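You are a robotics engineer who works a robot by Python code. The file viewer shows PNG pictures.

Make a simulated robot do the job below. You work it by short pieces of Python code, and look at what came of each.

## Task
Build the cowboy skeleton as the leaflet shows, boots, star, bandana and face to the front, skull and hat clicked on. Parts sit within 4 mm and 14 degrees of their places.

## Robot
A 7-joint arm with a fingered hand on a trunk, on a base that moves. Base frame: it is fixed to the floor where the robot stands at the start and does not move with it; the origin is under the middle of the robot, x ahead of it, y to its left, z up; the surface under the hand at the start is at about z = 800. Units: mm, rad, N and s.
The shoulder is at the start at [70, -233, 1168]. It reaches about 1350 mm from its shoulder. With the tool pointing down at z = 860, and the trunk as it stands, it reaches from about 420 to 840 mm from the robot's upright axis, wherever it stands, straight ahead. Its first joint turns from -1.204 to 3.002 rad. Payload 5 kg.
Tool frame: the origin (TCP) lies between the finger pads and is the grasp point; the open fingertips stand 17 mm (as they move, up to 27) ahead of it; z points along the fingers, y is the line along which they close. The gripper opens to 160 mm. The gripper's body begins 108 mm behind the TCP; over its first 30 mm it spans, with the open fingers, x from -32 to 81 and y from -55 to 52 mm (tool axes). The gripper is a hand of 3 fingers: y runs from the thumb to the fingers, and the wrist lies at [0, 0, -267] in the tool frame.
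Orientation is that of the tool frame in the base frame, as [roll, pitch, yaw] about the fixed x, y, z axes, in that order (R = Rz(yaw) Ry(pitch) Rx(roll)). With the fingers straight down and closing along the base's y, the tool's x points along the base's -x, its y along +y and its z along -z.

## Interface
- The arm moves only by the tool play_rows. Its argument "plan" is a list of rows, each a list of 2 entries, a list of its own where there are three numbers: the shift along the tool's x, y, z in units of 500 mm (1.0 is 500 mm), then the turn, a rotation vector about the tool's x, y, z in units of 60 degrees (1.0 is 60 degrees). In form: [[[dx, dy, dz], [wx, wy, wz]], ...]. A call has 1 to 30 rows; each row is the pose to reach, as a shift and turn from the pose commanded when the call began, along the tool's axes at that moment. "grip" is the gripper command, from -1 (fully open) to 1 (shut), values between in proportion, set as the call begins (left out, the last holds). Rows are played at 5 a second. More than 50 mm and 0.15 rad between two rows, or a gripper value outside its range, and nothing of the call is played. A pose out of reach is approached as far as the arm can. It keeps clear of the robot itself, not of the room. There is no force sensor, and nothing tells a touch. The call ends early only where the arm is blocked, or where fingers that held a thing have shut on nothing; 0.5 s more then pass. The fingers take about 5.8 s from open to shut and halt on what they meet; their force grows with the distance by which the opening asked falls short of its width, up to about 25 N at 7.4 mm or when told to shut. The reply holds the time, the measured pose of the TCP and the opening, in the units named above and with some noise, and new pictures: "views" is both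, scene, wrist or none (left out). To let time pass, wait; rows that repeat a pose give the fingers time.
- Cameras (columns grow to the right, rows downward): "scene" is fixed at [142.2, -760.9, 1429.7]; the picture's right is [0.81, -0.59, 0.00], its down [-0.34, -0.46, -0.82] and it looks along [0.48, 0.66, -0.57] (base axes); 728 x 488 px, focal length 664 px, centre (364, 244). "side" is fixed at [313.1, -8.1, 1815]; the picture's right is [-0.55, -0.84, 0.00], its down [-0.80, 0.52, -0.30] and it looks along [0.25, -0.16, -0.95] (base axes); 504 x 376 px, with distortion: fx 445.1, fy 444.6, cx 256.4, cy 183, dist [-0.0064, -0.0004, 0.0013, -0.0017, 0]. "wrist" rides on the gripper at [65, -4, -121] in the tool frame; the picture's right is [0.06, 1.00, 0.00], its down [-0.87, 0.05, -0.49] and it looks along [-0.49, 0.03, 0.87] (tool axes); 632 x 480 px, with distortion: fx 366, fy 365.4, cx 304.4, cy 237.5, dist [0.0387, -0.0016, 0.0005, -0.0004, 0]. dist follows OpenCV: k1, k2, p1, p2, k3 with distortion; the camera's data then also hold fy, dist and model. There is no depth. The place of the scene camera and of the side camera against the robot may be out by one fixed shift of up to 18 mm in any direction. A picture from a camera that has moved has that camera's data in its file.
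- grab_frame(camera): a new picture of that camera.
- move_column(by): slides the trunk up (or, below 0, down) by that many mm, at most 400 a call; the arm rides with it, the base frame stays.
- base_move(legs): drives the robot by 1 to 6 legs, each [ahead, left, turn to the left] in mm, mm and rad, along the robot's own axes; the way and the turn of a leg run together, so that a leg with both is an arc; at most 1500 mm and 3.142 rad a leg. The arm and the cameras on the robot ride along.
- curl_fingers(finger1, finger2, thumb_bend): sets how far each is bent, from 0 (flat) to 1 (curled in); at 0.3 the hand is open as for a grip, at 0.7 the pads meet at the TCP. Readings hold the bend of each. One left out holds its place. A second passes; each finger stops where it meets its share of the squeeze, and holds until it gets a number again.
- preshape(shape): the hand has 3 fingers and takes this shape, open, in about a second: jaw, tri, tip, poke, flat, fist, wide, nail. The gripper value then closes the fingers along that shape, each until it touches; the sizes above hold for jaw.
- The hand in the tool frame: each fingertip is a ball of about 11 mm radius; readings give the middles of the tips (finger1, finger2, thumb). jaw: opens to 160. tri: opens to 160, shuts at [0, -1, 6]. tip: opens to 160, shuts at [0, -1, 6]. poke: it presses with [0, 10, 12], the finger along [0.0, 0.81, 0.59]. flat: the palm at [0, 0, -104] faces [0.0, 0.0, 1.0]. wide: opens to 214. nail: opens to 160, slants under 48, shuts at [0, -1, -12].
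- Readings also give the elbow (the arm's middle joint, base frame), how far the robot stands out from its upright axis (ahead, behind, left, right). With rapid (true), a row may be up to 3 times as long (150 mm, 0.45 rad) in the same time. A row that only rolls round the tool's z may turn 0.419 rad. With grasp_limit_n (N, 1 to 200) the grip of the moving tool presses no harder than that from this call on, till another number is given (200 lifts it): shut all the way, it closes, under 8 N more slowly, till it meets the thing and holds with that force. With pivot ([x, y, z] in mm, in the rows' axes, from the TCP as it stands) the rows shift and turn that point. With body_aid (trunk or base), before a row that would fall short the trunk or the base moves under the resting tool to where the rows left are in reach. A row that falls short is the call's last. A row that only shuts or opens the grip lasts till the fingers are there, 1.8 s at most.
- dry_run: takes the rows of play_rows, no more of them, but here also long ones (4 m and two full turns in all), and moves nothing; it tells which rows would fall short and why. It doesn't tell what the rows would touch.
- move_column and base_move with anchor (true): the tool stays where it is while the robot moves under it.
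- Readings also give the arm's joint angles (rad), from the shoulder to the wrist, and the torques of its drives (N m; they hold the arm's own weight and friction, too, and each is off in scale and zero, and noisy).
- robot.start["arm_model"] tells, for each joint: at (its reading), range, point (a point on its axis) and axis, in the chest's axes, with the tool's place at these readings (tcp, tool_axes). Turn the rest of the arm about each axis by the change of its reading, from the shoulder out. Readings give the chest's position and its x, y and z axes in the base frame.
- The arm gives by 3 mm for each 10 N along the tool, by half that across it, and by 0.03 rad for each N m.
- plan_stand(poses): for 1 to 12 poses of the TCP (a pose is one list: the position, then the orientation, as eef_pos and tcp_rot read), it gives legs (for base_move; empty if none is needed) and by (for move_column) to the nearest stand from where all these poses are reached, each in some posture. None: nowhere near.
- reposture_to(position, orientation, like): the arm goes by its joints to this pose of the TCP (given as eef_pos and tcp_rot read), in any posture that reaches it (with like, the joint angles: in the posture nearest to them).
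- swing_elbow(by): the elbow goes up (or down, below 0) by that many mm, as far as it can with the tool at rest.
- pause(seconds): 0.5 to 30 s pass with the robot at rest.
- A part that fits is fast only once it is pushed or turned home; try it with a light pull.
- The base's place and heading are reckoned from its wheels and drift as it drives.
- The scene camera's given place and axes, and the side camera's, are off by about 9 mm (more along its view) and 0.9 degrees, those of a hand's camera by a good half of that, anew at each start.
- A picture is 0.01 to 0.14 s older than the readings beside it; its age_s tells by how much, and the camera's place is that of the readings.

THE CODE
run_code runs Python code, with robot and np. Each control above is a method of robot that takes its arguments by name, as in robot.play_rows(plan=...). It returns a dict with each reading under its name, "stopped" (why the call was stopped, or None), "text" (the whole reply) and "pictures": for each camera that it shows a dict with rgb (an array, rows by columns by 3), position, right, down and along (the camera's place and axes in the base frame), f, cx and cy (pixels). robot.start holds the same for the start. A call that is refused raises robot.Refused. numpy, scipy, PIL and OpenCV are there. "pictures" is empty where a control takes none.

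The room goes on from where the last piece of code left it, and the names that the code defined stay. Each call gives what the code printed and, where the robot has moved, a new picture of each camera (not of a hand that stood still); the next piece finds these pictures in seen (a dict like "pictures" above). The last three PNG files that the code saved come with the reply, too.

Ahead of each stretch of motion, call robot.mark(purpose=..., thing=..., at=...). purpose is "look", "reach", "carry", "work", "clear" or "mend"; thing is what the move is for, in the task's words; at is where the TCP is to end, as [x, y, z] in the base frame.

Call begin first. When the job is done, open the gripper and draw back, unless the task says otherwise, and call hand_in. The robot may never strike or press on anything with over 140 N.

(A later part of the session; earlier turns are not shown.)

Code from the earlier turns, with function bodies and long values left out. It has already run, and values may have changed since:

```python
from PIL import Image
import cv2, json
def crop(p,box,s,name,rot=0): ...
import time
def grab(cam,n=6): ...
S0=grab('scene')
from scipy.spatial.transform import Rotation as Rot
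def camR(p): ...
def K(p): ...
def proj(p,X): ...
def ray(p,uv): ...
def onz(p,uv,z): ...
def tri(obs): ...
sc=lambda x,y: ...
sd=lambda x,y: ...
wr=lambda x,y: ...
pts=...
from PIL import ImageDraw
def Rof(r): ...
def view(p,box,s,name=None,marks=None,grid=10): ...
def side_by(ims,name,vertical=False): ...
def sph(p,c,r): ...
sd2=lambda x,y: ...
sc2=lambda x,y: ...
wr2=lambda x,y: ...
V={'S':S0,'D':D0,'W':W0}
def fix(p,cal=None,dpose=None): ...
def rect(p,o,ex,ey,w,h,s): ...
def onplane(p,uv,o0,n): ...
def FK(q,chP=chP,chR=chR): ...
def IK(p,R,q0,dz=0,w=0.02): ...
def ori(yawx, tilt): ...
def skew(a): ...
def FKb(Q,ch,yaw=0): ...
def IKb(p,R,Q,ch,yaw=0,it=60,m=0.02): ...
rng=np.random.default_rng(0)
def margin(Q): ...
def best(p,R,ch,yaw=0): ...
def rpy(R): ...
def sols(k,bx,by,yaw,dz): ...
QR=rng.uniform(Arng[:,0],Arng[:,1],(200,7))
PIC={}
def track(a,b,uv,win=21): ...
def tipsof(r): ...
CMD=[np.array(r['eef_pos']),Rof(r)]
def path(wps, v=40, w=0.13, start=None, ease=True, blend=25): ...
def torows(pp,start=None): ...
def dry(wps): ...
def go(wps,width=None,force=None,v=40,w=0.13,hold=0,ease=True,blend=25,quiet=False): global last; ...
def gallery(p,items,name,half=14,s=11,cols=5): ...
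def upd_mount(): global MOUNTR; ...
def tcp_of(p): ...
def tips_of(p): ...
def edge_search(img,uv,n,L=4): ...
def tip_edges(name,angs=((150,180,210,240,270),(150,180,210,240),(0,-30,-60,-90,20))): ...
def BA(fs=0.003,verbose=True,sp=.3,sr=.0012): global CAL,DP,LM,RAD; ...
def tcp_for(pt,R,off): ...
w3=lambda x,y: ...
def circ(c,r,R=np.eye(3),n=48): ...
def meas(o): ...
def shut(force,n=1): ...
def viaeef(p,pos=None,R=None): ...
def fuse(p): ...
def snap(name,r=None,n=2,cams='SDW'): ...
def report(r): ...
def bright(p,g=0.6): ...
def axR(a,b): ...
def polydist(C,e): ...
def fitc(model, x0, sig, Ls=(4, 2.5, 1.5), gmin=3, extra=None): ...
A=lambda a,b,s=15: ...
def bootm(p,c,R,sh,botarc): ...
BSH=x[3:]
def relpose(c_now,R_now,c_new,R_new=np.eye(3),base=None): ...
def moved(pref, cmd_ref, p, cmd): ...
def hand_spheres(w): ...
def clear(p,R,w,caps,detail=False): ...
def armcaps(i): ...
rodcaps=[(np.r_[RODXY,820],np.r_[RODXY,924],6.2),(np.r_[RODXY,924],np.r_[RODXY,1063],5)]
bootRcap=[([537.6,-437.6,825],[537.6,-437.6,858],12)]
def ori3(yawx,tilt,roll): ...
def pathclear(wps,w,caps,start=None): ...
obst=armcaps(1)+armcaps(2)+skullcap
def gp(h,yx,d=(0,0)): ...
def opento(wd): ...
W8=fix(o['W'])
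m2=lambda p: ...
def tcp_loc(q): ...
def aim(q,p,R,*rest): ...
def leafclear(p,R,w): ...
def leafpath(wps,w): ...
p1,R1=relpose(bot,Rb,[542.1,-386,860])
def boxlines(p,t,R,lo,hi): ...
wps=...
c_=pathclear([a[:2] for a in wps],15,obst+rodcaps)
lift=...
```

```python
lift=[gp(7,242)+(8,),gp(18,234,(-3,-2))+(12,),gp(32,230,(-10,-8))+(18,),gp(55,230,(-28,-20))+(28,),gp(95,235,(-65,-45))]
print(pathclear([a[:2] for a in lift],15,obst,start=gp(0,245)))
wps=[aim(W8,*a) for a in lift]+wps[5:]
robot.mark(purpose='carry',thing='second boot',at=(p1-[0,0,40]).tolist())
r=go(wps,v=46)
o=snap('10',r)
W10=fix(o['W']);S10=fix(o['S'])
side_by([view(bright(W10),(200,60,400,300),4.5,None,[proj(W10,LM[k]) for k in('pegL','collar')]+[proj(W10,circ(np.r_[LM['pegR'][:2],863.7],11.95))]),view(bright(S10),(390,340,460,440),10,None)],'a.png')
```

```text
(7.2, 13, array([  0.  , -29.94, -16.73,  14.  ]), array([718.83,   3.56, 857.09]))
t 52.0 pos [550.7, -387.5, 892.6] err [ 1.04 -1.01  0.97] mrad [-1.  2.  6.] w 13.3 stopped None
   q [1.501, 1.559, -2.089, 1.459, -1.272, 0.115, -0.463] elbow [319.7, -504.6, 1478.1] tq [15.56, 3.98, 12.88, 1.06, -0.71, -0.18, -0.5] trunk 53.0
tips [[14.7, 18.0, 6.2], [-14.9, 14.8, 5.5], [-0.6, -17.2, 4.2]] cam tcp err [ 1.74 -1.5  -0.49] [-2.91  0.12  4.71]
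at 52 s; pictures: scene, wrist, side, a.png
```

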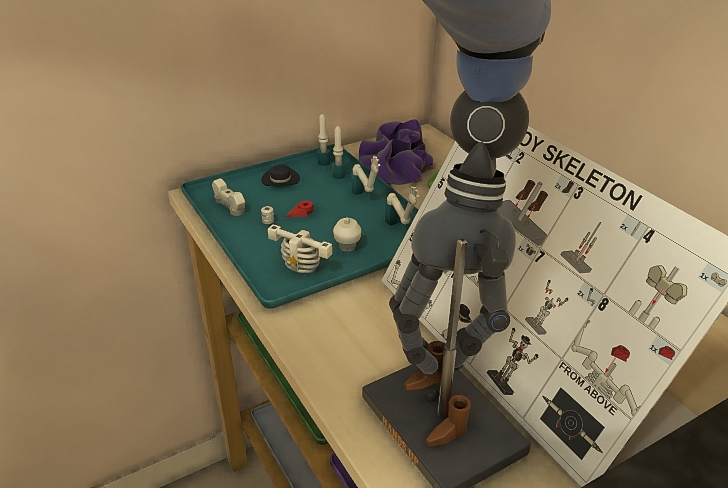

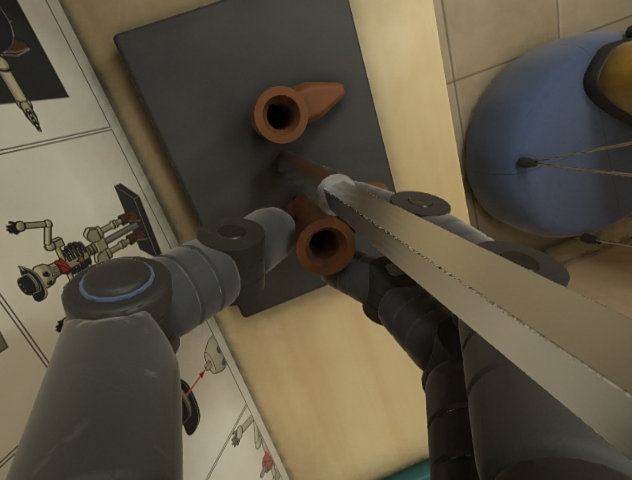

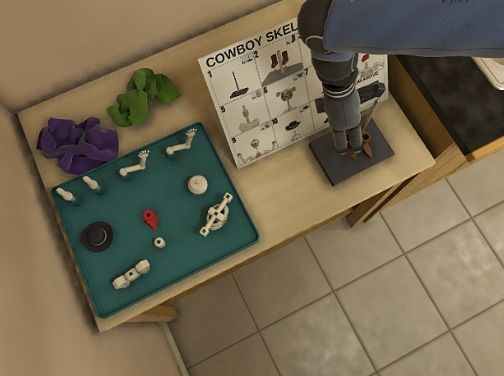

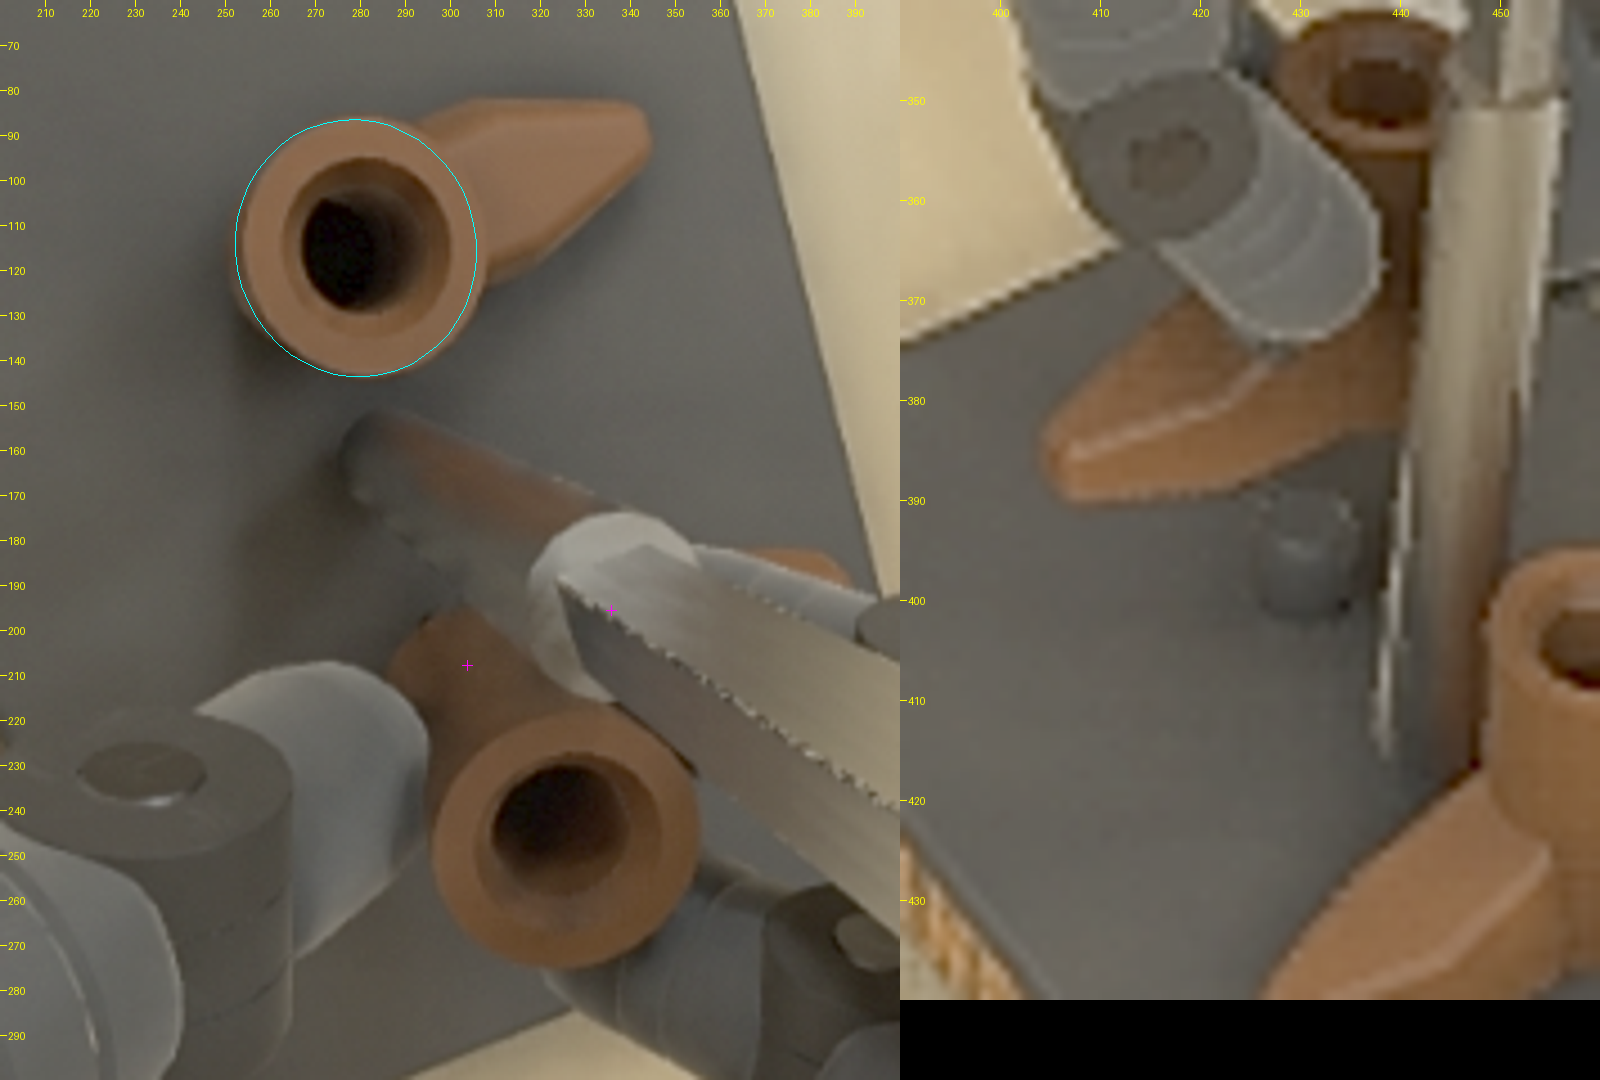

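```python
xr,mkr=fitc(lambda x:bootm(W10,x[:3],np.eye(3),BSH,[])[:2],onz(W10,(281.3,114.7),863.7),[3,3,3],Ls=(3,1.5))
xc,mkc=fitc(lambda x:[(W10,circ(x[:3],x[3]),A(95,310,10))],np.r_[onz(W10,(337.6,194.6),926.5),6.3],[3,3,.01,.5],Ls=(2,1.5))
xb,mkb=fitc(lambda x:bootm(W10,x[:3],axR(*x[3:5]),BSH,A(215,262,8)),np.r_[onz(W10,(325.5,246),903.5),0,0],[3,3,3,.1,.1])
xs,mks=fitc(lambda x:[(S10,circ(x[:3],11.95),A(-90,180)),(S10,circ(x[:3],8.2),A(0,180))],np.r_[LM['pegR'][:2],863.7],[3,3,.01],Ls=(1.5,1.2))
xs2,mks2=fitc(lambda x:[(S10,circ(x[:3],11.95),A(75,290)),(S10,circ(x[:3],8.2),A(60,180))],onz(S10,(438,348),903.5),[3,3,.01],Ls=(1.5,1.2))
V['W10']=PIC['W10']
pts['bootR']={'W10':tuple(proj(W10,xr)),'S':tuple(proj(S10,xs))};pts['collar']['W10']=tuple(proj(W10,xc[:3]))
pts['held2']={'W10':tuple(proj(W10,xb[:3])),'S':tuple(proj(S10,xs2))}
side_by([view(bright(W10),(240,70,380,290),4.5,None,mkr(W10)+mkc(W10)+mkb(W10)),view(bright(S10),(400,330,480,420),11,None,mks(S10)+mks2(S10)+[proj(S10,circ(xs2-axR(*xb[3:5])[:,2]*43.1,11.4))])],'a.png')
BA(sp=0.7,sr=0.002,verbose=False)
print({k:LM[k] for k in('pegR','bootR','pegL','collar','rodtop','held2')})
W10=fix(PIC['W10'],None,DP['W10'])
xr,mkr=fitc(lambda x:bootm(W10,x[:3],np.eye(3),BSH,[])[:2],LM['bootR'],[3,3,3],Ls=(3,1.5))
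xb,mkb=fitc(lambda x:bootm(W10,x[:3],axR(*x[3:5]),BSH,A(215,262,8)),np.r_[LM['held2'],0,0],[3,3,3,.1,.1])
```

```text
fit [536.915, -437.472, 865.648] 
 sd [0.074, 0.039, 0.443] n 37 rms px 0.19
fit [538.907, -411.327, 926.5, 6.533] 
 sd [0.058, 0.056, 0.01, 0.043] n 22 rms px 0.51
fit [546.241, -387.022, 902.611, -0.037, 0.028] 
 sd [0.055, 0.157, 0.352, 0.003, 0.008] n 54 rms px 0.67
fit [537.654, -437.453, 863.7] 
 sd [0.149, 0.138, 0.01] n 32 rms px 0.62
fit [546.075, -387.807, 903.5] 
 sd [0.232, 0.202, 0.01] n 24 rms px 0.68
cost 38.96486595535276 145 rad [10.6  12.12]
[[ 18.75  -1.31   1.08  -0.73   0.35  -0.16   0.1 ]
 [ -7.7  -13.85   9.96  -0.25  -0.35  -0.84   0.02]
 [ -2.07  -5.49 -16.24  -0.4   -0.2   -0.2   -0.02]]
sd [0.54 0.52 0.87 0.15 0.12 0.11 0.24]
W1 [ 0.39  0.65  0.19 -0.6  -1.53 -1.14]
W2 [ 0.21 -0.17  0.09  0.68  1.43  0.6 ]
W3 [-0.29 -0.09 -0.53 -0.41  0.12  0.23]
W5 [ 0.01  0.12  0.16  0.48 -0.82  0.19]
W4 [ 0.55 -0.48 -0.28 -0.51 -0.59  0.02]
W8 [ 0.11 -0.1   0.05  0.03 -0.11  0.12]
W10 [ 0.19  0.01  0.05 -0.08 -0.24  0.  ]
{'pegR': array([ 537.48, -437.6 ,  832.68]), 'bootR': array([ 537.05, -437.42,  864.36]), 'pegL': array([ 541.97, -385.92,  832.61]), 'collar': array([ 539.18, -411.21,  926.4 ]), 'rodtop': array([ 540.36, -411.17, 1066.3 ]), 'held2': array([ 546.55, -387.  ,  902.76])}
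fit [537.219, -437.448, 865.786] 
 sd [0.073, 0.039, 0.438] n 37 rms px 0.19
fit [546.542, -386.969, 902.681, -0.038, 0.03] 
 sd [0.055, 0.156, 0.351, 0.003, 0.008] n 54 rms px 0.67
at 52 s; pictures: a.png
```

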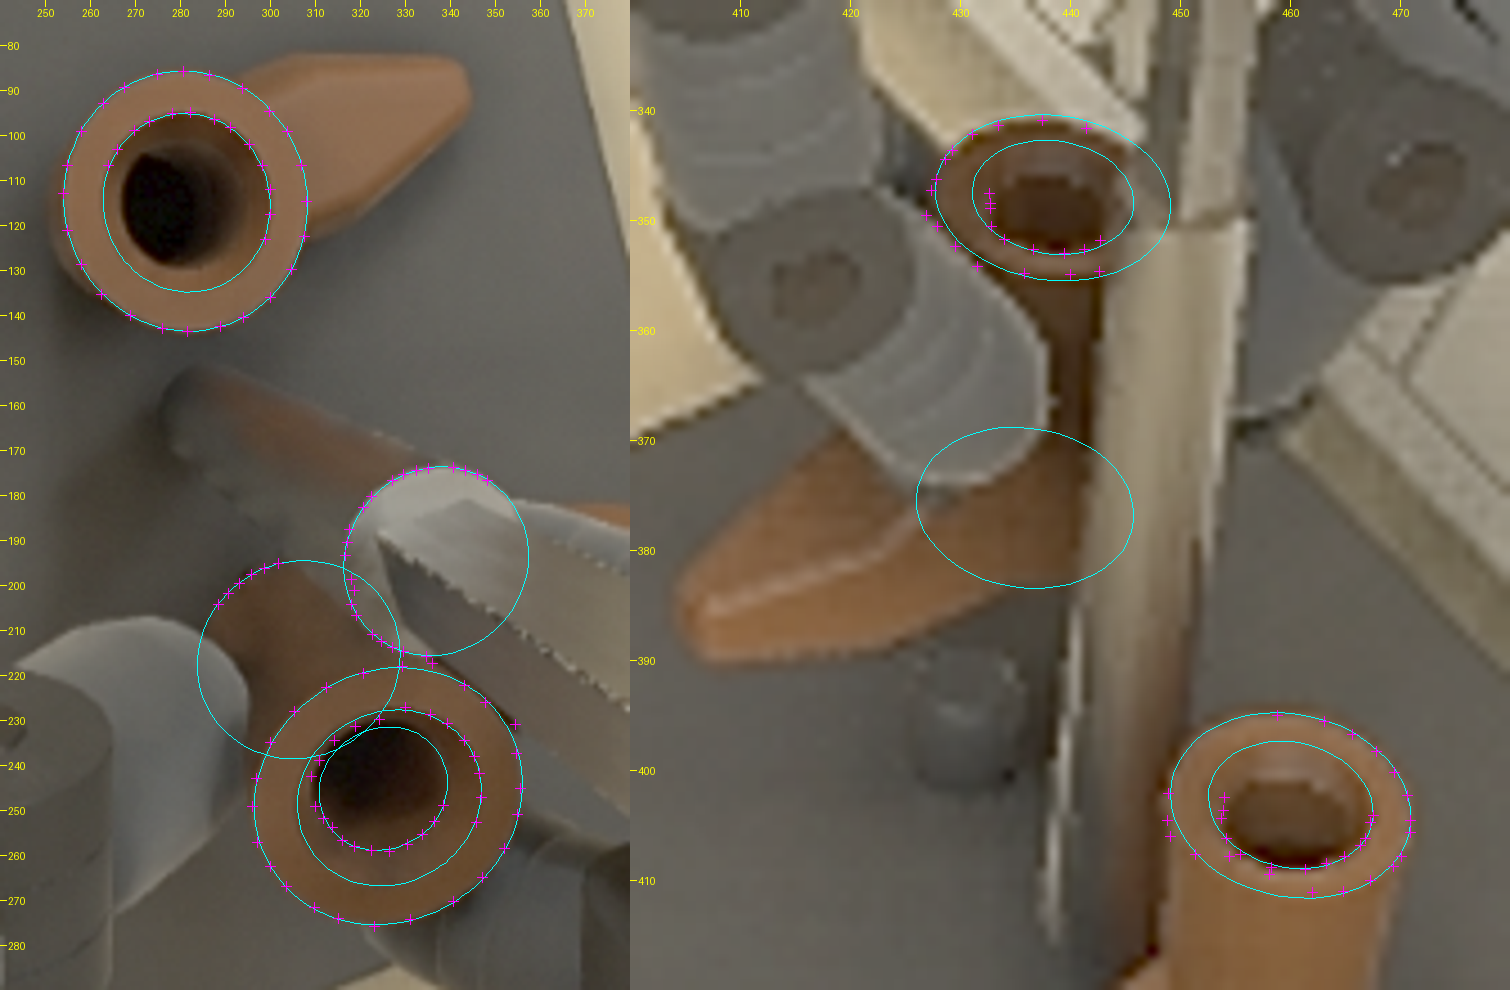

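```python
def Rz(d): return Rot.from_euler('z',d,degrees=True).as_matrix()
Rb=axR(-0.034,0.024);bot=xb[:3]-Rb[:,2]*BSH[5]
RODXY=np.array([539.5,-411.2]);rodcaps=[(np.r_[539.2,-411.3,820],np.r_[539.2,-411.3,923],6.5),(np.r_[539.2,-411.3,924],np.r_[540.3,-411.2,1063],5)]
for yw in (0,2,4):
    pa,Ra=relpose(bot,Rb,[541.6,-385.6,821],Rz(yw),base=tcp_loc(W10));print(yw,clear(pa,Ra,14,rodcaps+bootRcap,True))
print('toe',onz(S10,(405.2,386.6),bot[2]+4)-bot, onz(S10,(427.4,442.9),824)-LM['bootR'])
p1,R1=relpose(bot,Rb,[541.6,-385.6,834.5],Rz(2))
r=go([(p1+[0,0,8],R1),(p1,R1)],v=8)
o=snap('11',r)
W11=moved(W10,W10['cmd'],o['W'],CMD);S11=fix(o['S'])
xr,mkr=fitc(lambda x:bootm(W11,x[:3],np.eye(3),BSH,[])[:2],LM['bootR'],[3,3,3],Ls=(4,1.5))
view(bright(S11),(395,350,480,430),11,'a.png',[proj(S11,circ([541.6,-385.6,834.5],11.4)),proj(S11,circ([541.6,-385.6,877.6],11.9))])
```

```text
0 (6.8, 1, array([  55.,   -4., -152.,   14.]))
2 (7.0, 0, array([15. , 17.5,  5.6, 10.7]))
4 (6.4, 0, array([15. , 17.5,  5.6, 10.7]))
toe [-41.55   5.14   4.  ] [-41.08   2.68 -40.36]
t 53.7 pos [546.7, -384.5, 867.5] err [1.75 0.13 0.86] mrad [-1.  3.  5.] w 13.3 stopped None
   q [1.461, 1.557, -2.105, 1.468, -1.18, 0.122, -0.487] elbow [319.2, -508.6, 1475.0] tq [14.9, 6.96, 12.62, 0.61, -0.57, -0.07, -0.57] trunk 53.0
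tips [[14.7, 18.0, 6.2], [-14.9, 14.8, 5.5], [-0.6, -17.2, 4.2]] cam tcp err [ 2.58  0.4  -0.15] [1.36 3.72 4.33]
fit [536.147, -438.122, 865.179] 
 sd [0.056, 0.034, 0.324] n 37 rms px 0.22
at 54 s; pictures: scene, wrist, side, a.png
```

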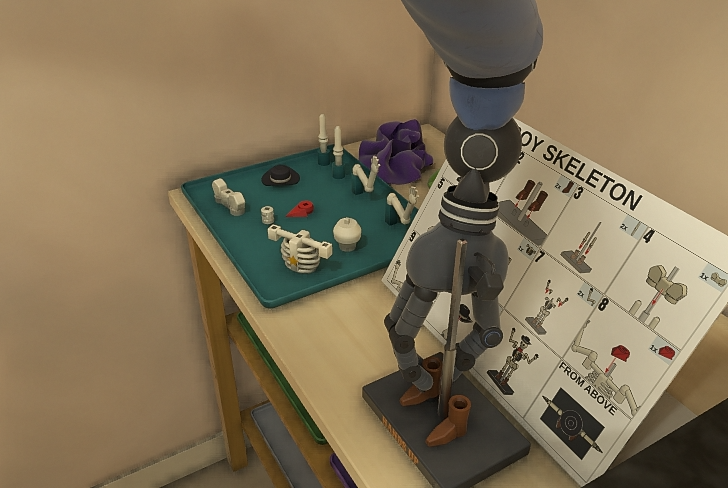

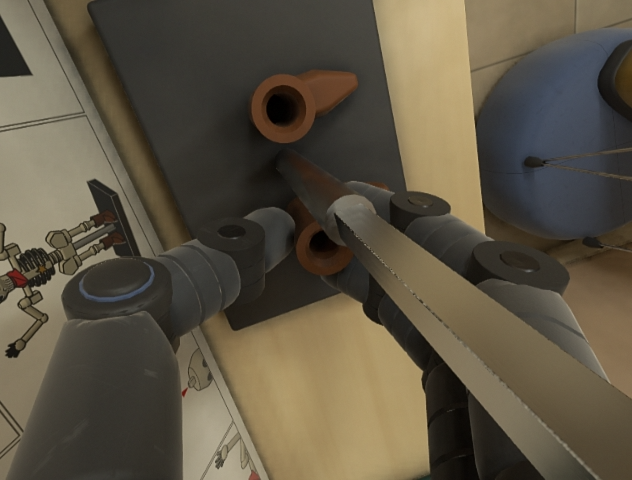

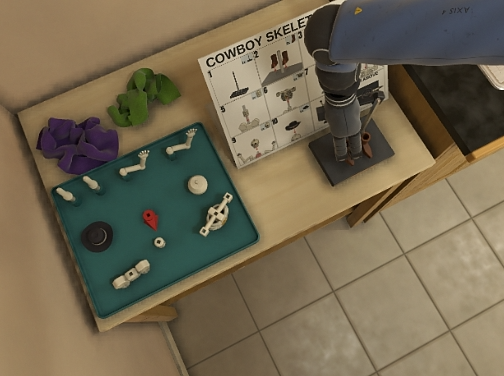

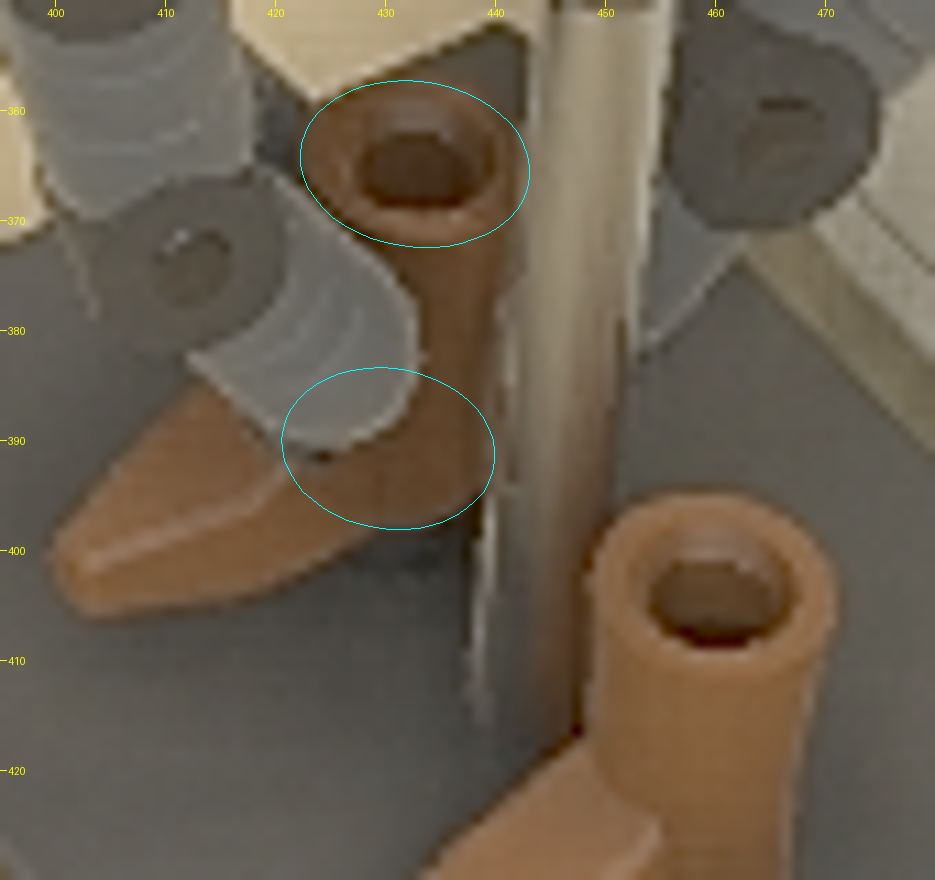

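```python
r=go([(p1+[-0.8,-0.5,-2],R1),(p1+[-0.8,-0.5,-15],R1)],v=4)
o=snap('12',r)
S12=fix(o['S'])
view(bright(S12),(385,350,480,440),10,'a.png',[proj(S12,circ([541.6,-385.6,821],11.4)),proj(S12,circ([541.6,-385.6,864.2],11.9))])
```

```text
t 55.0 pos [547.4, -385.7, 854.2] err [ 3.25 -0.57  2.56] mrad [-1.  3.  5.] w 13.4 stopped None
   q [1.436, 1.543, -2.115, 1.456, -1.145, 0.133, -0.482] elbow [326.2, -503.3, 1473.4] tq [13.83, 9.19, 10.76, 1.2, -0.74, -0.1, -0.53] trunk 53.0
tips [[14.7, 18.0, 6.2], [-14.9, 14.8, 5.5], [-0.6, -17.2, 4.2]] cam tcp err [ 1.93 -1.49  1.84] [-0.83  2.97  5.39]
at 55 s; pictures: scene, wrist, side, a.png
```

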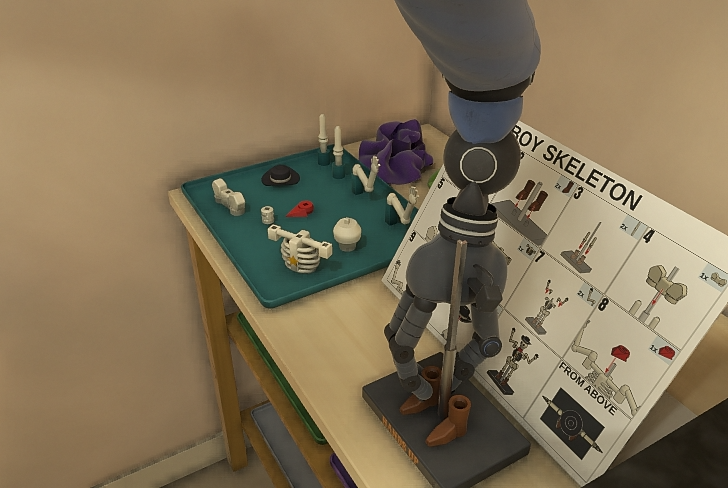

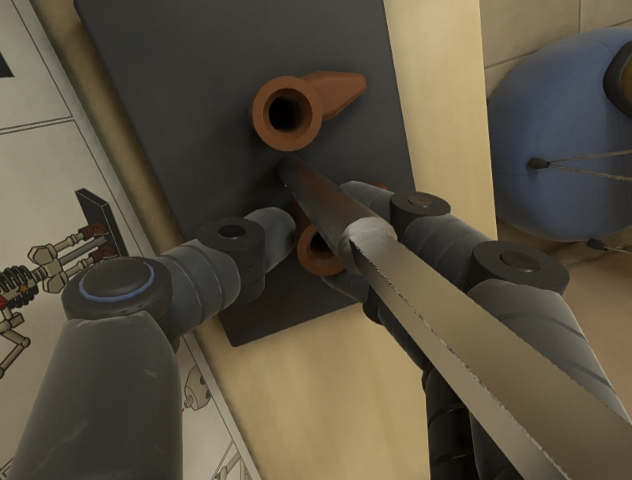

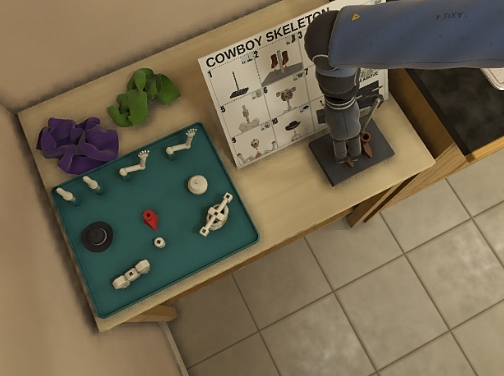

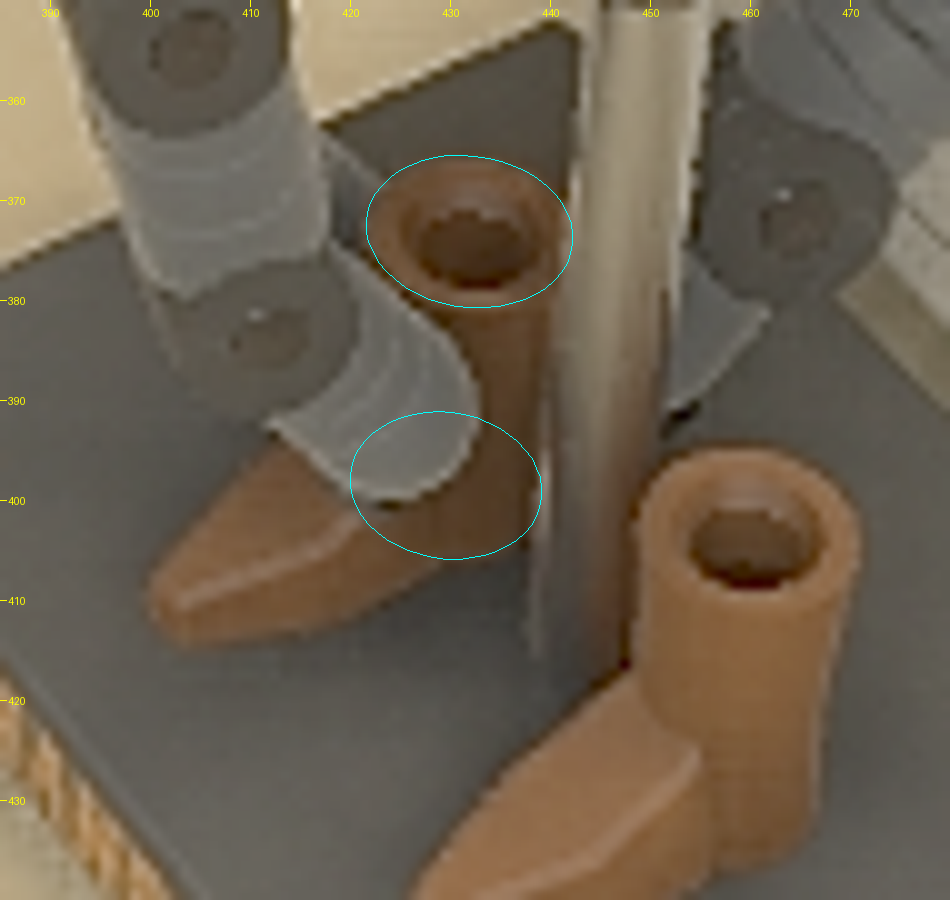

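```python
W8=fix(PIC['W8'],None,DP['W8']);W2=fix(PIC['W2'],None,DP['W2']);S=fix(S0)
def axial(p,xy,z0,z1,hw=16,s=9):
    d=np.r_[np.array(xy)-p['position'][:2],0];d/=np.linalg.norm(d);e=np.array([d[1],-d[0],0])
    im=Image.fromarray(rect(p,np.r_[xy,z1]-e*hw,e,[0,0,-1],2*hw,z1-z0,s));dr=ImageDraw.Draw(im)
    for z in range(int(z0//5+1)*5,int(z1),5): dr.line([(0,(z1-z)*s),(8,(z1-z)*s)],fill='yellow');dr.text((10,(z1-z)*s-5),str(z),fill='yellow')
    for x in range(-(hw//5)*5,hw,5): dr.line([((hw+x)*s,0),((hw+x)*s,10 if x else im.height)],fill='yellow')
    return im
side_by([axial(p,LM[k][:2],800,912) for p,k in((S,'leg2'),(W2,'leg2'),(W8,'leg2'),(S,'leg1'),(W2,'leg1'))],'a.png')
print(LM['leg1'],LM['leg2'])
for yx,th in ((350,80),(10,80)):
    Rl=ori(yx,th)
    wps=[([570,-300,930],CMD[1]),([640,50,980],ori(310,50)),([720,144,885],Rl),([767,144,885],Rl),([767,144,930],Rl),([600,-150,1000],ori(300,78)),([541,-380,960],ori(277,78)),([541,-380,920],ori(277,78))]
    dry(wps)
```

```text
[778.23 202.95 904.38] [772.15 143.62 904.72]
would fall short: row 7, 8, 10, 11, 12, 13, 14, 15, 16 (row 7: joint 3, 5 at its end (1 is at the shoulder); short by 16.0 mm and 0.105 rad; another posture of the arm reaches the last pose; with body_aid the robot looks for a place from which the rows are in reach)
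fingertips at the last pose, as now bent (base frame): [[526.0, -391.0, 934.0], [528.0, -385.0, 905.0], [560.0, -382.0, 920.0]]
would fall short: row 10, 14, 15, 16, 17, 18 (row 10: joint 3 at its end (1 is at the shoulder); short by 26.0 mm and 0.175 rad; another posture of the arm reaches the last pose; with body_aid the robot looks for a place from which the rows are in reach)
fingertips at the last pose, as now bent (base frame): [[526.0, -391.0, 934.0], [528.0, -385.0, 905.0], [560.0, -382.0, 920.0]]
at 55 s; pictures: scene, wrist, side, a.png
```

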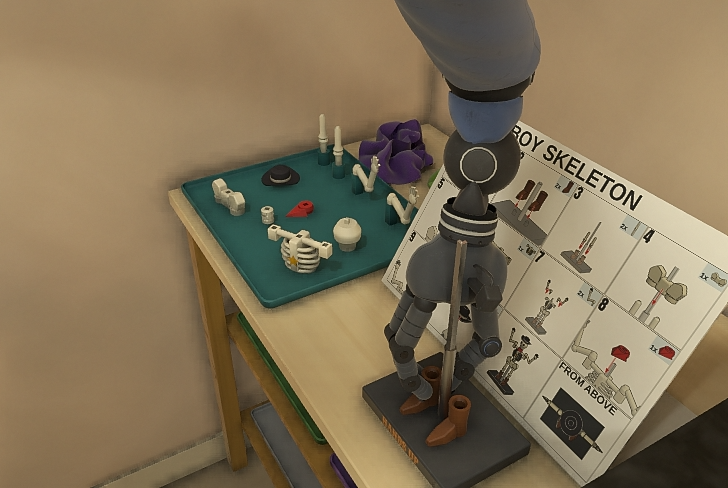

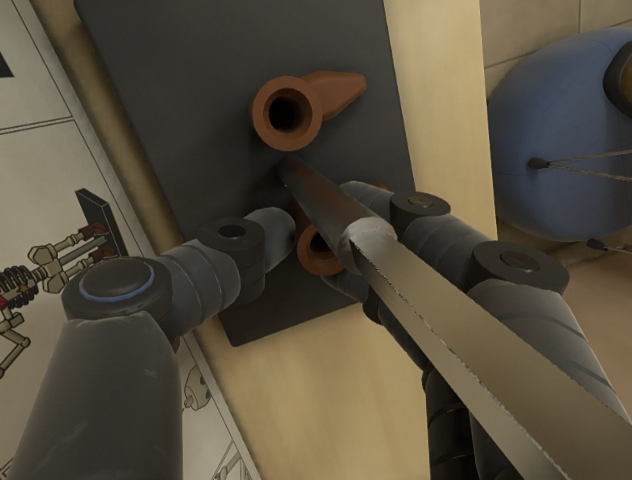

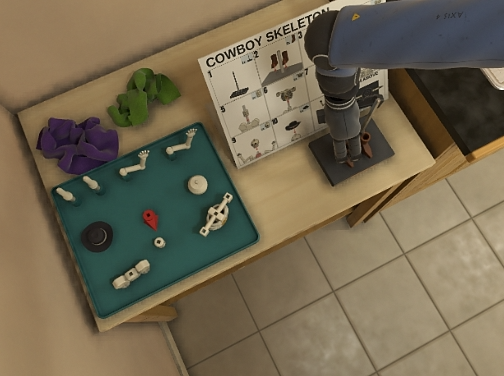

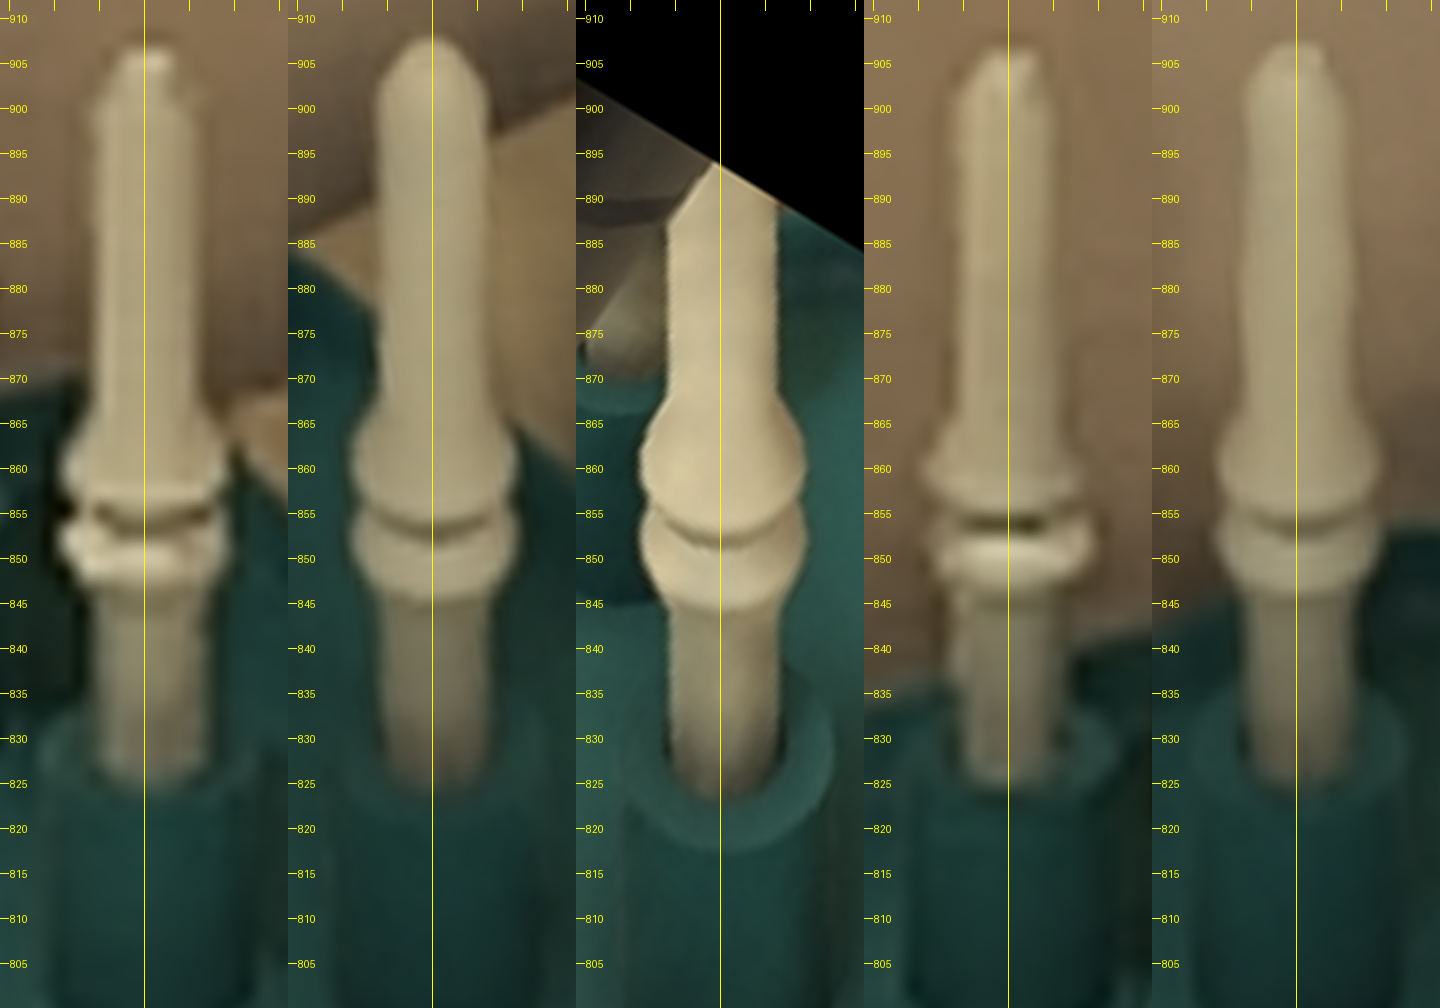

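```python
CH=np.array(last['chest position']);YAW=0.752
def ikset(p,R):
    Q,e,P=IKb(np.array(p,float),R,QR,CH,YAW,it=60);ok=(e<2e-3)&(Q[:,1]<1.57)&(P[:,3,2]<1250)&(P[:,3,1]<170)
    return Q[ok],P[ok,3]
for nm,p,R in (('pre leg2',[690,138,915],ori(5,79)),('leg2',[767,144,885],ori(5,79)),('leg1',[773,201,885],ori(22,79)),('legL',[541,-380,920],ori(277,79)),('legR',[536,-442,920],ori(66,79))):
    Q,E=ikset(p,R);print(nm)
    idx=np.argsort(Q[:,2])
    for i in idx[np.linspace(0,len(idx)-1,9).astype(int)]: print('  ',Q[i],E[i].round(),margin(Q)[i].round(2))
```

```text
pre leg2
   [ 0.87  0.9  -1.88  1.55  1.36 -1.16  2.57] [ 406. -241. 1248.] 0.11
   [ 0.53  0.88 -1.36  1.57  1.26 -0.97  2.38] [ 345. -290. 1174.] 0.2
   [ 0.23  0.75 -0.82  1.59  1.11 -0.76  2.18] [ 254. -309. 1088.] 0.36
   [ 0.06  0.53 -0.41  1.62  0.92 -0.57  1.97] [ 149. -283. 1011.] 0.55
   [ 0.01  0.32 -0.13  1.64  0.73 -0.44  1.79] [  64. -226.  965.] 0.72
   [ 0.01  0.09  0.14  1.66  0.52 -0.34  1.59] [ -12. -139.  941.] 0.49
   [ 0.07 -0.12  0.39  1.67  0.31 -0.27  1.4 ] [-63. -39. 943.] 0.28
   [ 0.13 -0.23  0.55  1.67  0.18 -0.25  1.29] [-81.  21. 956.] 0.17
   [ 0.26 -0.38  0.81  1.67 -0.02 -0.24  1.12] [-90. 116. 991.] 0.02
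leg2
   [ 0.86  0.89 -1.79  1.38  0.98 -1.08  2.91] [ 405. -238. 1245.] 0.09
   [ 0.53  0.85 -1.25  1.38  0.99 -0.88  2.6 ] [ 342. -273. 1163.] 0.4
   [ 0.25  0.67 -0.68  1.4   0.89 -0.64  2.28] [ 247. -274. 1069.] 0.58
   [ 0.16  0.52 -0.39  1.41  0.78 -0.5   2.09] [ 182. -246. 1017.] 0.68
   [ 0.12  0.35 -0.12  1.43  0.65 -0.38  1.9 ] [ 118. -197.  978.] 0.75
   [ 0.12  0.21  0.06  1.44  0.53 -0.31  1.75] [  74. -147.  959.] 0.62
   [ 0.19 -0.05  0.44  1.46  0.26 -0.2   1.43] [ 10. -22. 954.] 0.35
   [ 0.28 -0.2   0.69  1.47  0.08 -0.18  1.24] [ -8.  60. 974.] 0.2
   [ 0.43 -0.32  0.98  1.46 -0.11 -0.18  1.02] [  -7.  146. 1013.] 0.08
leg1
   [ 0.81  0.93 -1.69  1.37  0.81 -0.74  2.94] [ 399. -261. 1246.] 0.06
   [ 0.29  0.77 -0.75  1.39  0.62 -0.46  2.47] [ 277. -301. 1104.] 0.53
   [ 0.16  0.61 -0.41  1.41  0.48 -0.36  2.25] [ 208. -279. 1043.] 0.75
   [ 0.13  0.52 -0.26  1.41  0.4  -0.32  2.13] [ 174. -258. 1017.] 0.87
   [ 0.11  0.29  0.08  1.43  0.19 -0.25  1.85] [  99. -182.  969.] 0.69
   [ 0.13  0.18  0.23  1.43  0.08 -0.23  1.72] [  69. -135.  957.] 0.58
   [ 0.2   0.    0.49  1.43 -0.1  -0.24  1.48] [ 33. -45. 954.] 0.4
   [ 0.26 -0.1   0.66  1.43 -0.21 -0.25  1.34] [ 21.  12. 964.] 0.3
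   [ 0.33 -0.18  0.83  1.42 -0.31 -0.28  1.21] [ 17.  67. 980.] 0.22
legL
   [ 0.29  0.    0.78  1.49  1.44 -0.01  1.41] [ 73. -21. 969.] 0.02
   [ 0.29  0.    0.79  1.49  1.44 -0.01  1.41] [ 73. -19. 969.] 0.03
   [ 0.3  -0.    0.79  1.49  1.43 -0.    1.41] [ 73. -18. 970.] 0.03
   [ 0.31 -0.02  0.82  1.5   1.41  0.02  1.4 ] [ 73.  -7. 972.] 0.06
   [ 0.33 -0.03  0.86  1.5   1.37  0.05  1.39] [ 73.   5. 975.] 0.09
   [ 0.38 -0.08  0.95  1.52  1.29  0.11  1.36] [ 76.  37. 985.] 0.18
   [ 0.43 -0.11  1.03  1.53  1.2   0.17  1.33] [ 80.  66. 997.] 0.26
   [ 0.46 -0.13  1.09  1.54  1.15  0.2   1.3 ] [  84.   83. 1005.] 0.27
   [ 0.64 -0.2   1.37  1.58  0.87  0.34  1.17] [ 112.  158. 1056.] 0.2
legR
   [-0.8   0.8   0.77  1.12 -1.01  1.    1.73] [  25. -605. 1221.] 0.35
   [-0.68  0.77  0.87  1.04 -1.29  0.87  1.54] [  35. -581. 1187.] 0.18
   [-0.66  0.76  0.9   1.02 -1.34  0.84  1.51] [  37. -575. 1179.] 0.13
   [-0.65  0.76  0.9   1.02 -1.35  0.83  1.5 ] [  38. -573. 1177.] 0.11
   [-0.6   0.75  0.95  0.98 -1.44  0.76  1.45] [  43. -562. 1164.] 0.03
   [-0.59  0.74  0.96  0.98 -1.45  0.75  1.45] [  44. -560. 1162.] 0.02
   [-0.59  0.74  0.96  0.98 -1.45  0.75  1.45] [  44. -560. 1162.] 0.02
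   [-0.59  0.74  0.96  0.98 -1.45  0.75  1.45] [  44. -560. 1162.] 0.02
   [-0.59  0.74  0.96  0.98 -1.45  0.75  1.45] [  44. -560. 1162.] 0.02
at 55 s; pictures: none, as the robot has not moved
```

```python
bootLcap=[([541.6,-385.6,825],[541.6,-385.6,856],12)]
off=np.array([2,0,0.5])
w1=[(CMD[0]+[3,2,28],CMD[1],12),(CMD[0]+[18,28,55],CMD[1],25),([555,-290,960],CMD[1]),([510,-200,1030],ori3(225,14,0))]
print(pathclear([(np.array(a[0])+off,a[1]) for a in w1],30,rodcaps+bootRcap,start=(CMD[0]+off,CMD[1])),pathclear([(np.array(a[0])+off,a[1]) for a in w1],30,bootLcap,start=(CMD[0]+off,CMD[1])),leafpath(w1,30))
robot.mark(purpose='clear',thing='second boot',at=[510,-200,1030])
r=opento(30)
r=go(w1,v=45)
o=snap('13',r)
def jointpath(qa,qb,n=10):
    Q=np.linspace(qa,qb,n);p,R,P,_=FKb(Q,CH,YAW)
    for i in range(n):
        X=p[i]+hand_spheres(30)[:,:3]@R[i].T;print(p[i].round(),'zdir',R[i][:,2],'elbow',P[i,3].round(),'j5',P[i,4].round(),'low',X[:,2].min().round())
jointpath(np.array(r['joint angles']),np.array([0.05,0.2,0.02,1.72,0.65,-0.4,1.7]))
```

```text
(6.9, 1, array([  68.,   -4., -135.,   14.]), array([ 553.38, -375.8 ,  887.75])) (2.4, 0, array([15.  , 25.47,  5.84, 10.7 ]), array([ 546.57, -384.85,  856.07])) 44.542387470051054
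t 56.1 pos [546.7, -386.6, 852.1] err [ 2.55 -1.47  0.46] mrad [-1.  3.  5.] w 31.8 stopped None
   q [1.435, 1.543, -2.117, 1.456, -1.143, 0.133, -0.482] elbow [326.2, -503.3, 1473.4] tq [15.92, 8.15, 12.13, 1.03, -0.63, -0.19, -0.51] trunk 53.0
t 60.0 pos [519.1, -212.0, 1020.0] err [  9.1 -12.  -10. ] mrad [15. 12. 40.] w 30.4 stopped None
   q [2.065, 1.497, -2.375, 1.817, -1.491, 0.026, 0.225] elbow [343.3, -481.8, 1506.8] tq [20.3, -20.42, 15.52, 2.83, -0.43, -0.13, -0.48] trunk 53.0
   !! ['out of reach, approached as far as the arm can: row 11 (row 11: joint 3, 5 at its end (1 is at the shoulder); short by 16.0 mm and 0.035 rad)']
tips [[15.8, 26.0, 6.7], [-15.1, 24.7, 6.9], [0.6, -27.2, 5.2]] cam tcp err [  9.46 -11.86 -10.33] [16.07 13.76 39.27]
[ 520. -213. 1028.] zdir [-0.17 -0.17 -0.97] elbow [ 348. -486. 1509.] j5 [ 578. -151. 1379.] low 1019.0
[ 592.  -43. 1046.] zdir [ 0.03  0.03 -1.  ] elbow [ 395. -419. 1523.] j5 [ 582.  -54. 1406.] low 1039.0
[ 601.  162. 1064.] zdir [ 0.12  0.3  -0.95] elbow [ 435. -343. 1502.] j5 [ 566.   51. 1406.] low 1056.0
[ 554.  364. 1097.] zdir [ 0.09  0.6  -0.8 ] elbow [ 457. -268. 1447.] j5 [ 532.  146. 1384.] low 1083.0
[ 487.  524. 1157.] zdir [ 0.03  0.84 -0.54] elbow [ 456. -203. 1366.] j5 [ 491.  221. 1350.] low 1135.0
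[ 452.  619. 1235.] zdir [ 0.05  0.97 -0.23] elbow [ 427. -156. 1268.] j5 [ 452.  267. 1309.] low 1191.0
[ 486.  634. 1295.] zdir [0.23 0.97 0.06] elbow [ 369. -130. 1167.] j5 [ 423.  283. 1258.] low 1236.0
[ 581.  562. 1286.] zdir [0.54 0.82 0.2 ] elbow [ 282. -124. 1072.] j5 [ 406.  266. 1191.] low 1217.0
[ 682.  400. 1180.] zdir [0.85 0.51 0.13] elbow [ 171. -138.  998.] j5 [ 388.  213. 1104.] low 1135.0
[706. 152. 997.] zdir [ 0.99  0.08 -0.11] elbow [  41. -166.  951.] j5 [ 352.  121. 1001.] low 979.0
at 60 s; pictures: scene, wrist, side
```

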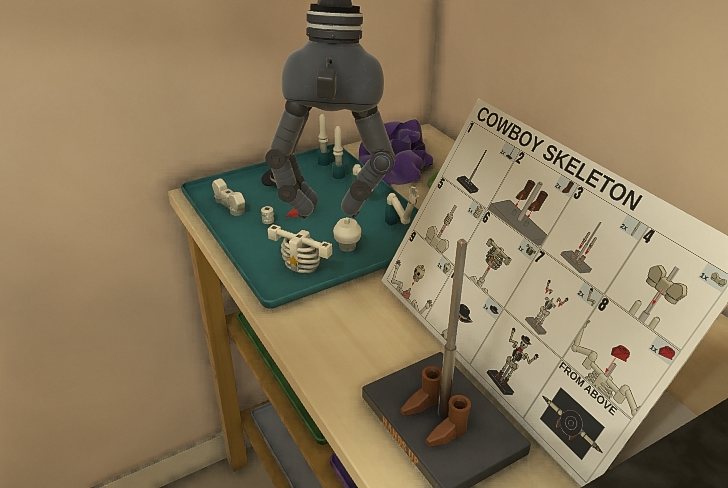

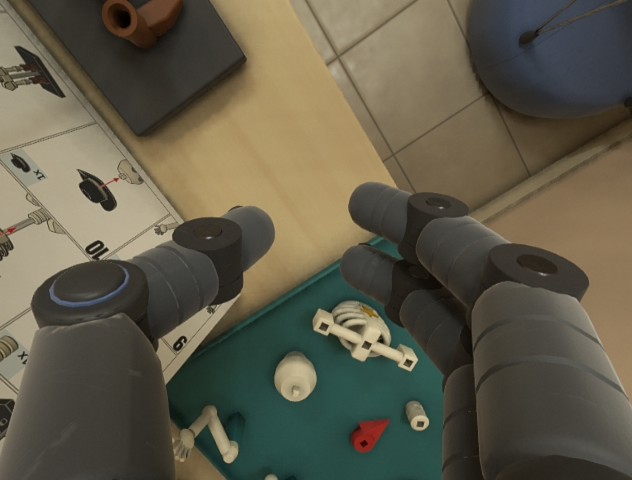

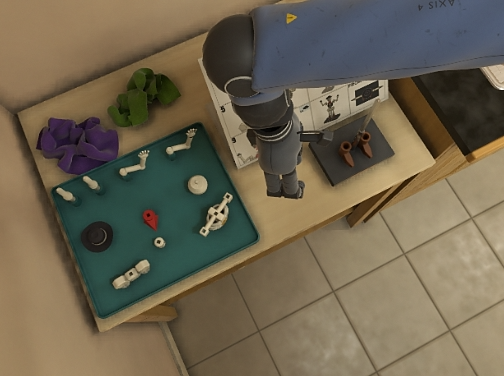

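```python
import re
def sync(apply=True):
    tips=np.array(last['fingertips']);A_=[];B_=[]
    for k in range(10):
        d=rng.normal(size=3);d*=900/np.linalg.norm(d)
        for s in (1,-1):
            t=robot.dry_run(plan=[[(s*d/500).tolist(),[0,0,0]]])['text']
            B_+=json.loads(t[t.rindex('[['):]);A_+=(tips+s*d).tolist()
        if k>=3: break
    A_,B_=np.array(A_),np.array(B_);R,rs=Rot.align_vectors(B_-B_.mean(0),A_-A_.mean(0));R=R.as_matrix();p=B_.mean(0)-R@A_.mean(0)
    print('cmd',p,'vs mine',p-CMD[0],Rot.from_matrix(R@CMD[1].T).as_rotvec()*1e3,'rms',rs/np.sqrt(len(A_)),'vs eef',p-last['eef_pos'],Rot.from_matrix(R@Rof(last).T).as_rotvec()*1e3)
    if apply and rs/np.sqrt(len(A_))<2: CMD[0],CMD[1]=p,R
t=time.time();sync();print(time.time()-t)
def twistpath(p1,R1,n,sign,start=None,via=None,tw=lambda s:s):
    # swing the tool axis the short way while rolling about it in a chosen sense
    p0_,R0_=start or CMD;ax=np.cross(R0_[:,2],R1[:,2]);an=np.arctan2(np.linalg.norm(ax),R0_[:,2]@R1[:,2]);ax/=np.linalg.norm(ax)+1e-12
    Rs=Rot.from_rotvec(ax*an).as_matrix()@R0_;ro=Rot.from_matrix(Rs.T@R1).as_rotvec()[2]
    if sign*ro<0: ro+=sign*2*np.pi
    out=[]
    for s in np.linspace(0,1,n+1)[1:]:
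        p=p0_+(np.array(p1)-p0_)*s if via is None else (1-s)**2*p0_+2*s*(1-s)*np.array(via)+s*s*np.array(p1)
        out.append((p,Rot.from_rotvec(ax*an*s).as_matrix()@R0_@Rot.from_rotvec([0,0,ro*tw(s)]).as_matrix()))
    return out
for yx in (8,25):
    wps=twistpath([680,125,935],ori(yx,79),8,+1);dry(wps)
    wps=twistpath([680,125,935],ori(yx,79),8,+1,tw=lambda s:s*s);dry(wps)
```

```text
cmd [ 519.4  -210.82 1020.06] vs mine [  9.4  -10.82  -9.94] [16.73 13.65 40.4 ] rms 0.7773344484248756 vs eef [0.3  1.18 0.06] [ 1.87  1.56 -0.08]
3.919590711593628
would fall short: row 14, 15 (row 14: joint 3, 7 at its end (1 is at the shoulder); short by 23.0 mm and 0.349 rad; another posture of the arm reaches the last pose; with body_aid the robot looks for a place from which the rows are in reach)
fingertips at the last pose, as now bent (base frame): [[693.0, 100.0, 948.0], [686.0, 100.0, 919.0], [681.0, 152.0, 934.0]]
would fall short: row 13, 14, 15 (row 13: joint 3, 5 at its end (1 is at the shoulder); short by 2.0 mm and 1.187 rad; another posture of the arm reaches the last pose; with body_aid the robot looks for a place from which the rows are in reach)
fingertips at the last pose, as now bent (base frame): [[693.0, 100.0, 948.0], [686.0, 100.0, 919.0], [681.0, 152.0, 934.0]]
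would fall short: row 13, 14 (row 13: joint 3 at its end (1 is at the shoulder); short by 2.0 mm and 0.576 rad; another posture of the arm reaches the last pose; with body_aid the robot looks for a place from which the rows are in reach)
fingertips at the last pose, as now bent (base frame): [[699.0, 105.0, 948.0], [693.0, 103.0, 919.0], [673.0, 151.0, 934.0]]
would fall short: row 13, 14 (row 13: joint 3 at its end (1 is at the shoulder); short by 2.0 mm and 0.576 rad; another posture of the arm reaches the last pose; with body_aid the robot looks for a place from which the rows are in reach)
fingertips at the last pose, as now bent (base frame): [[699.0, 105.0, 948.0], [693.0, 103.0, 919.0], [673.0, 151.0, 934.0]]
at 60 s; pictures: scene, wrist, side
```

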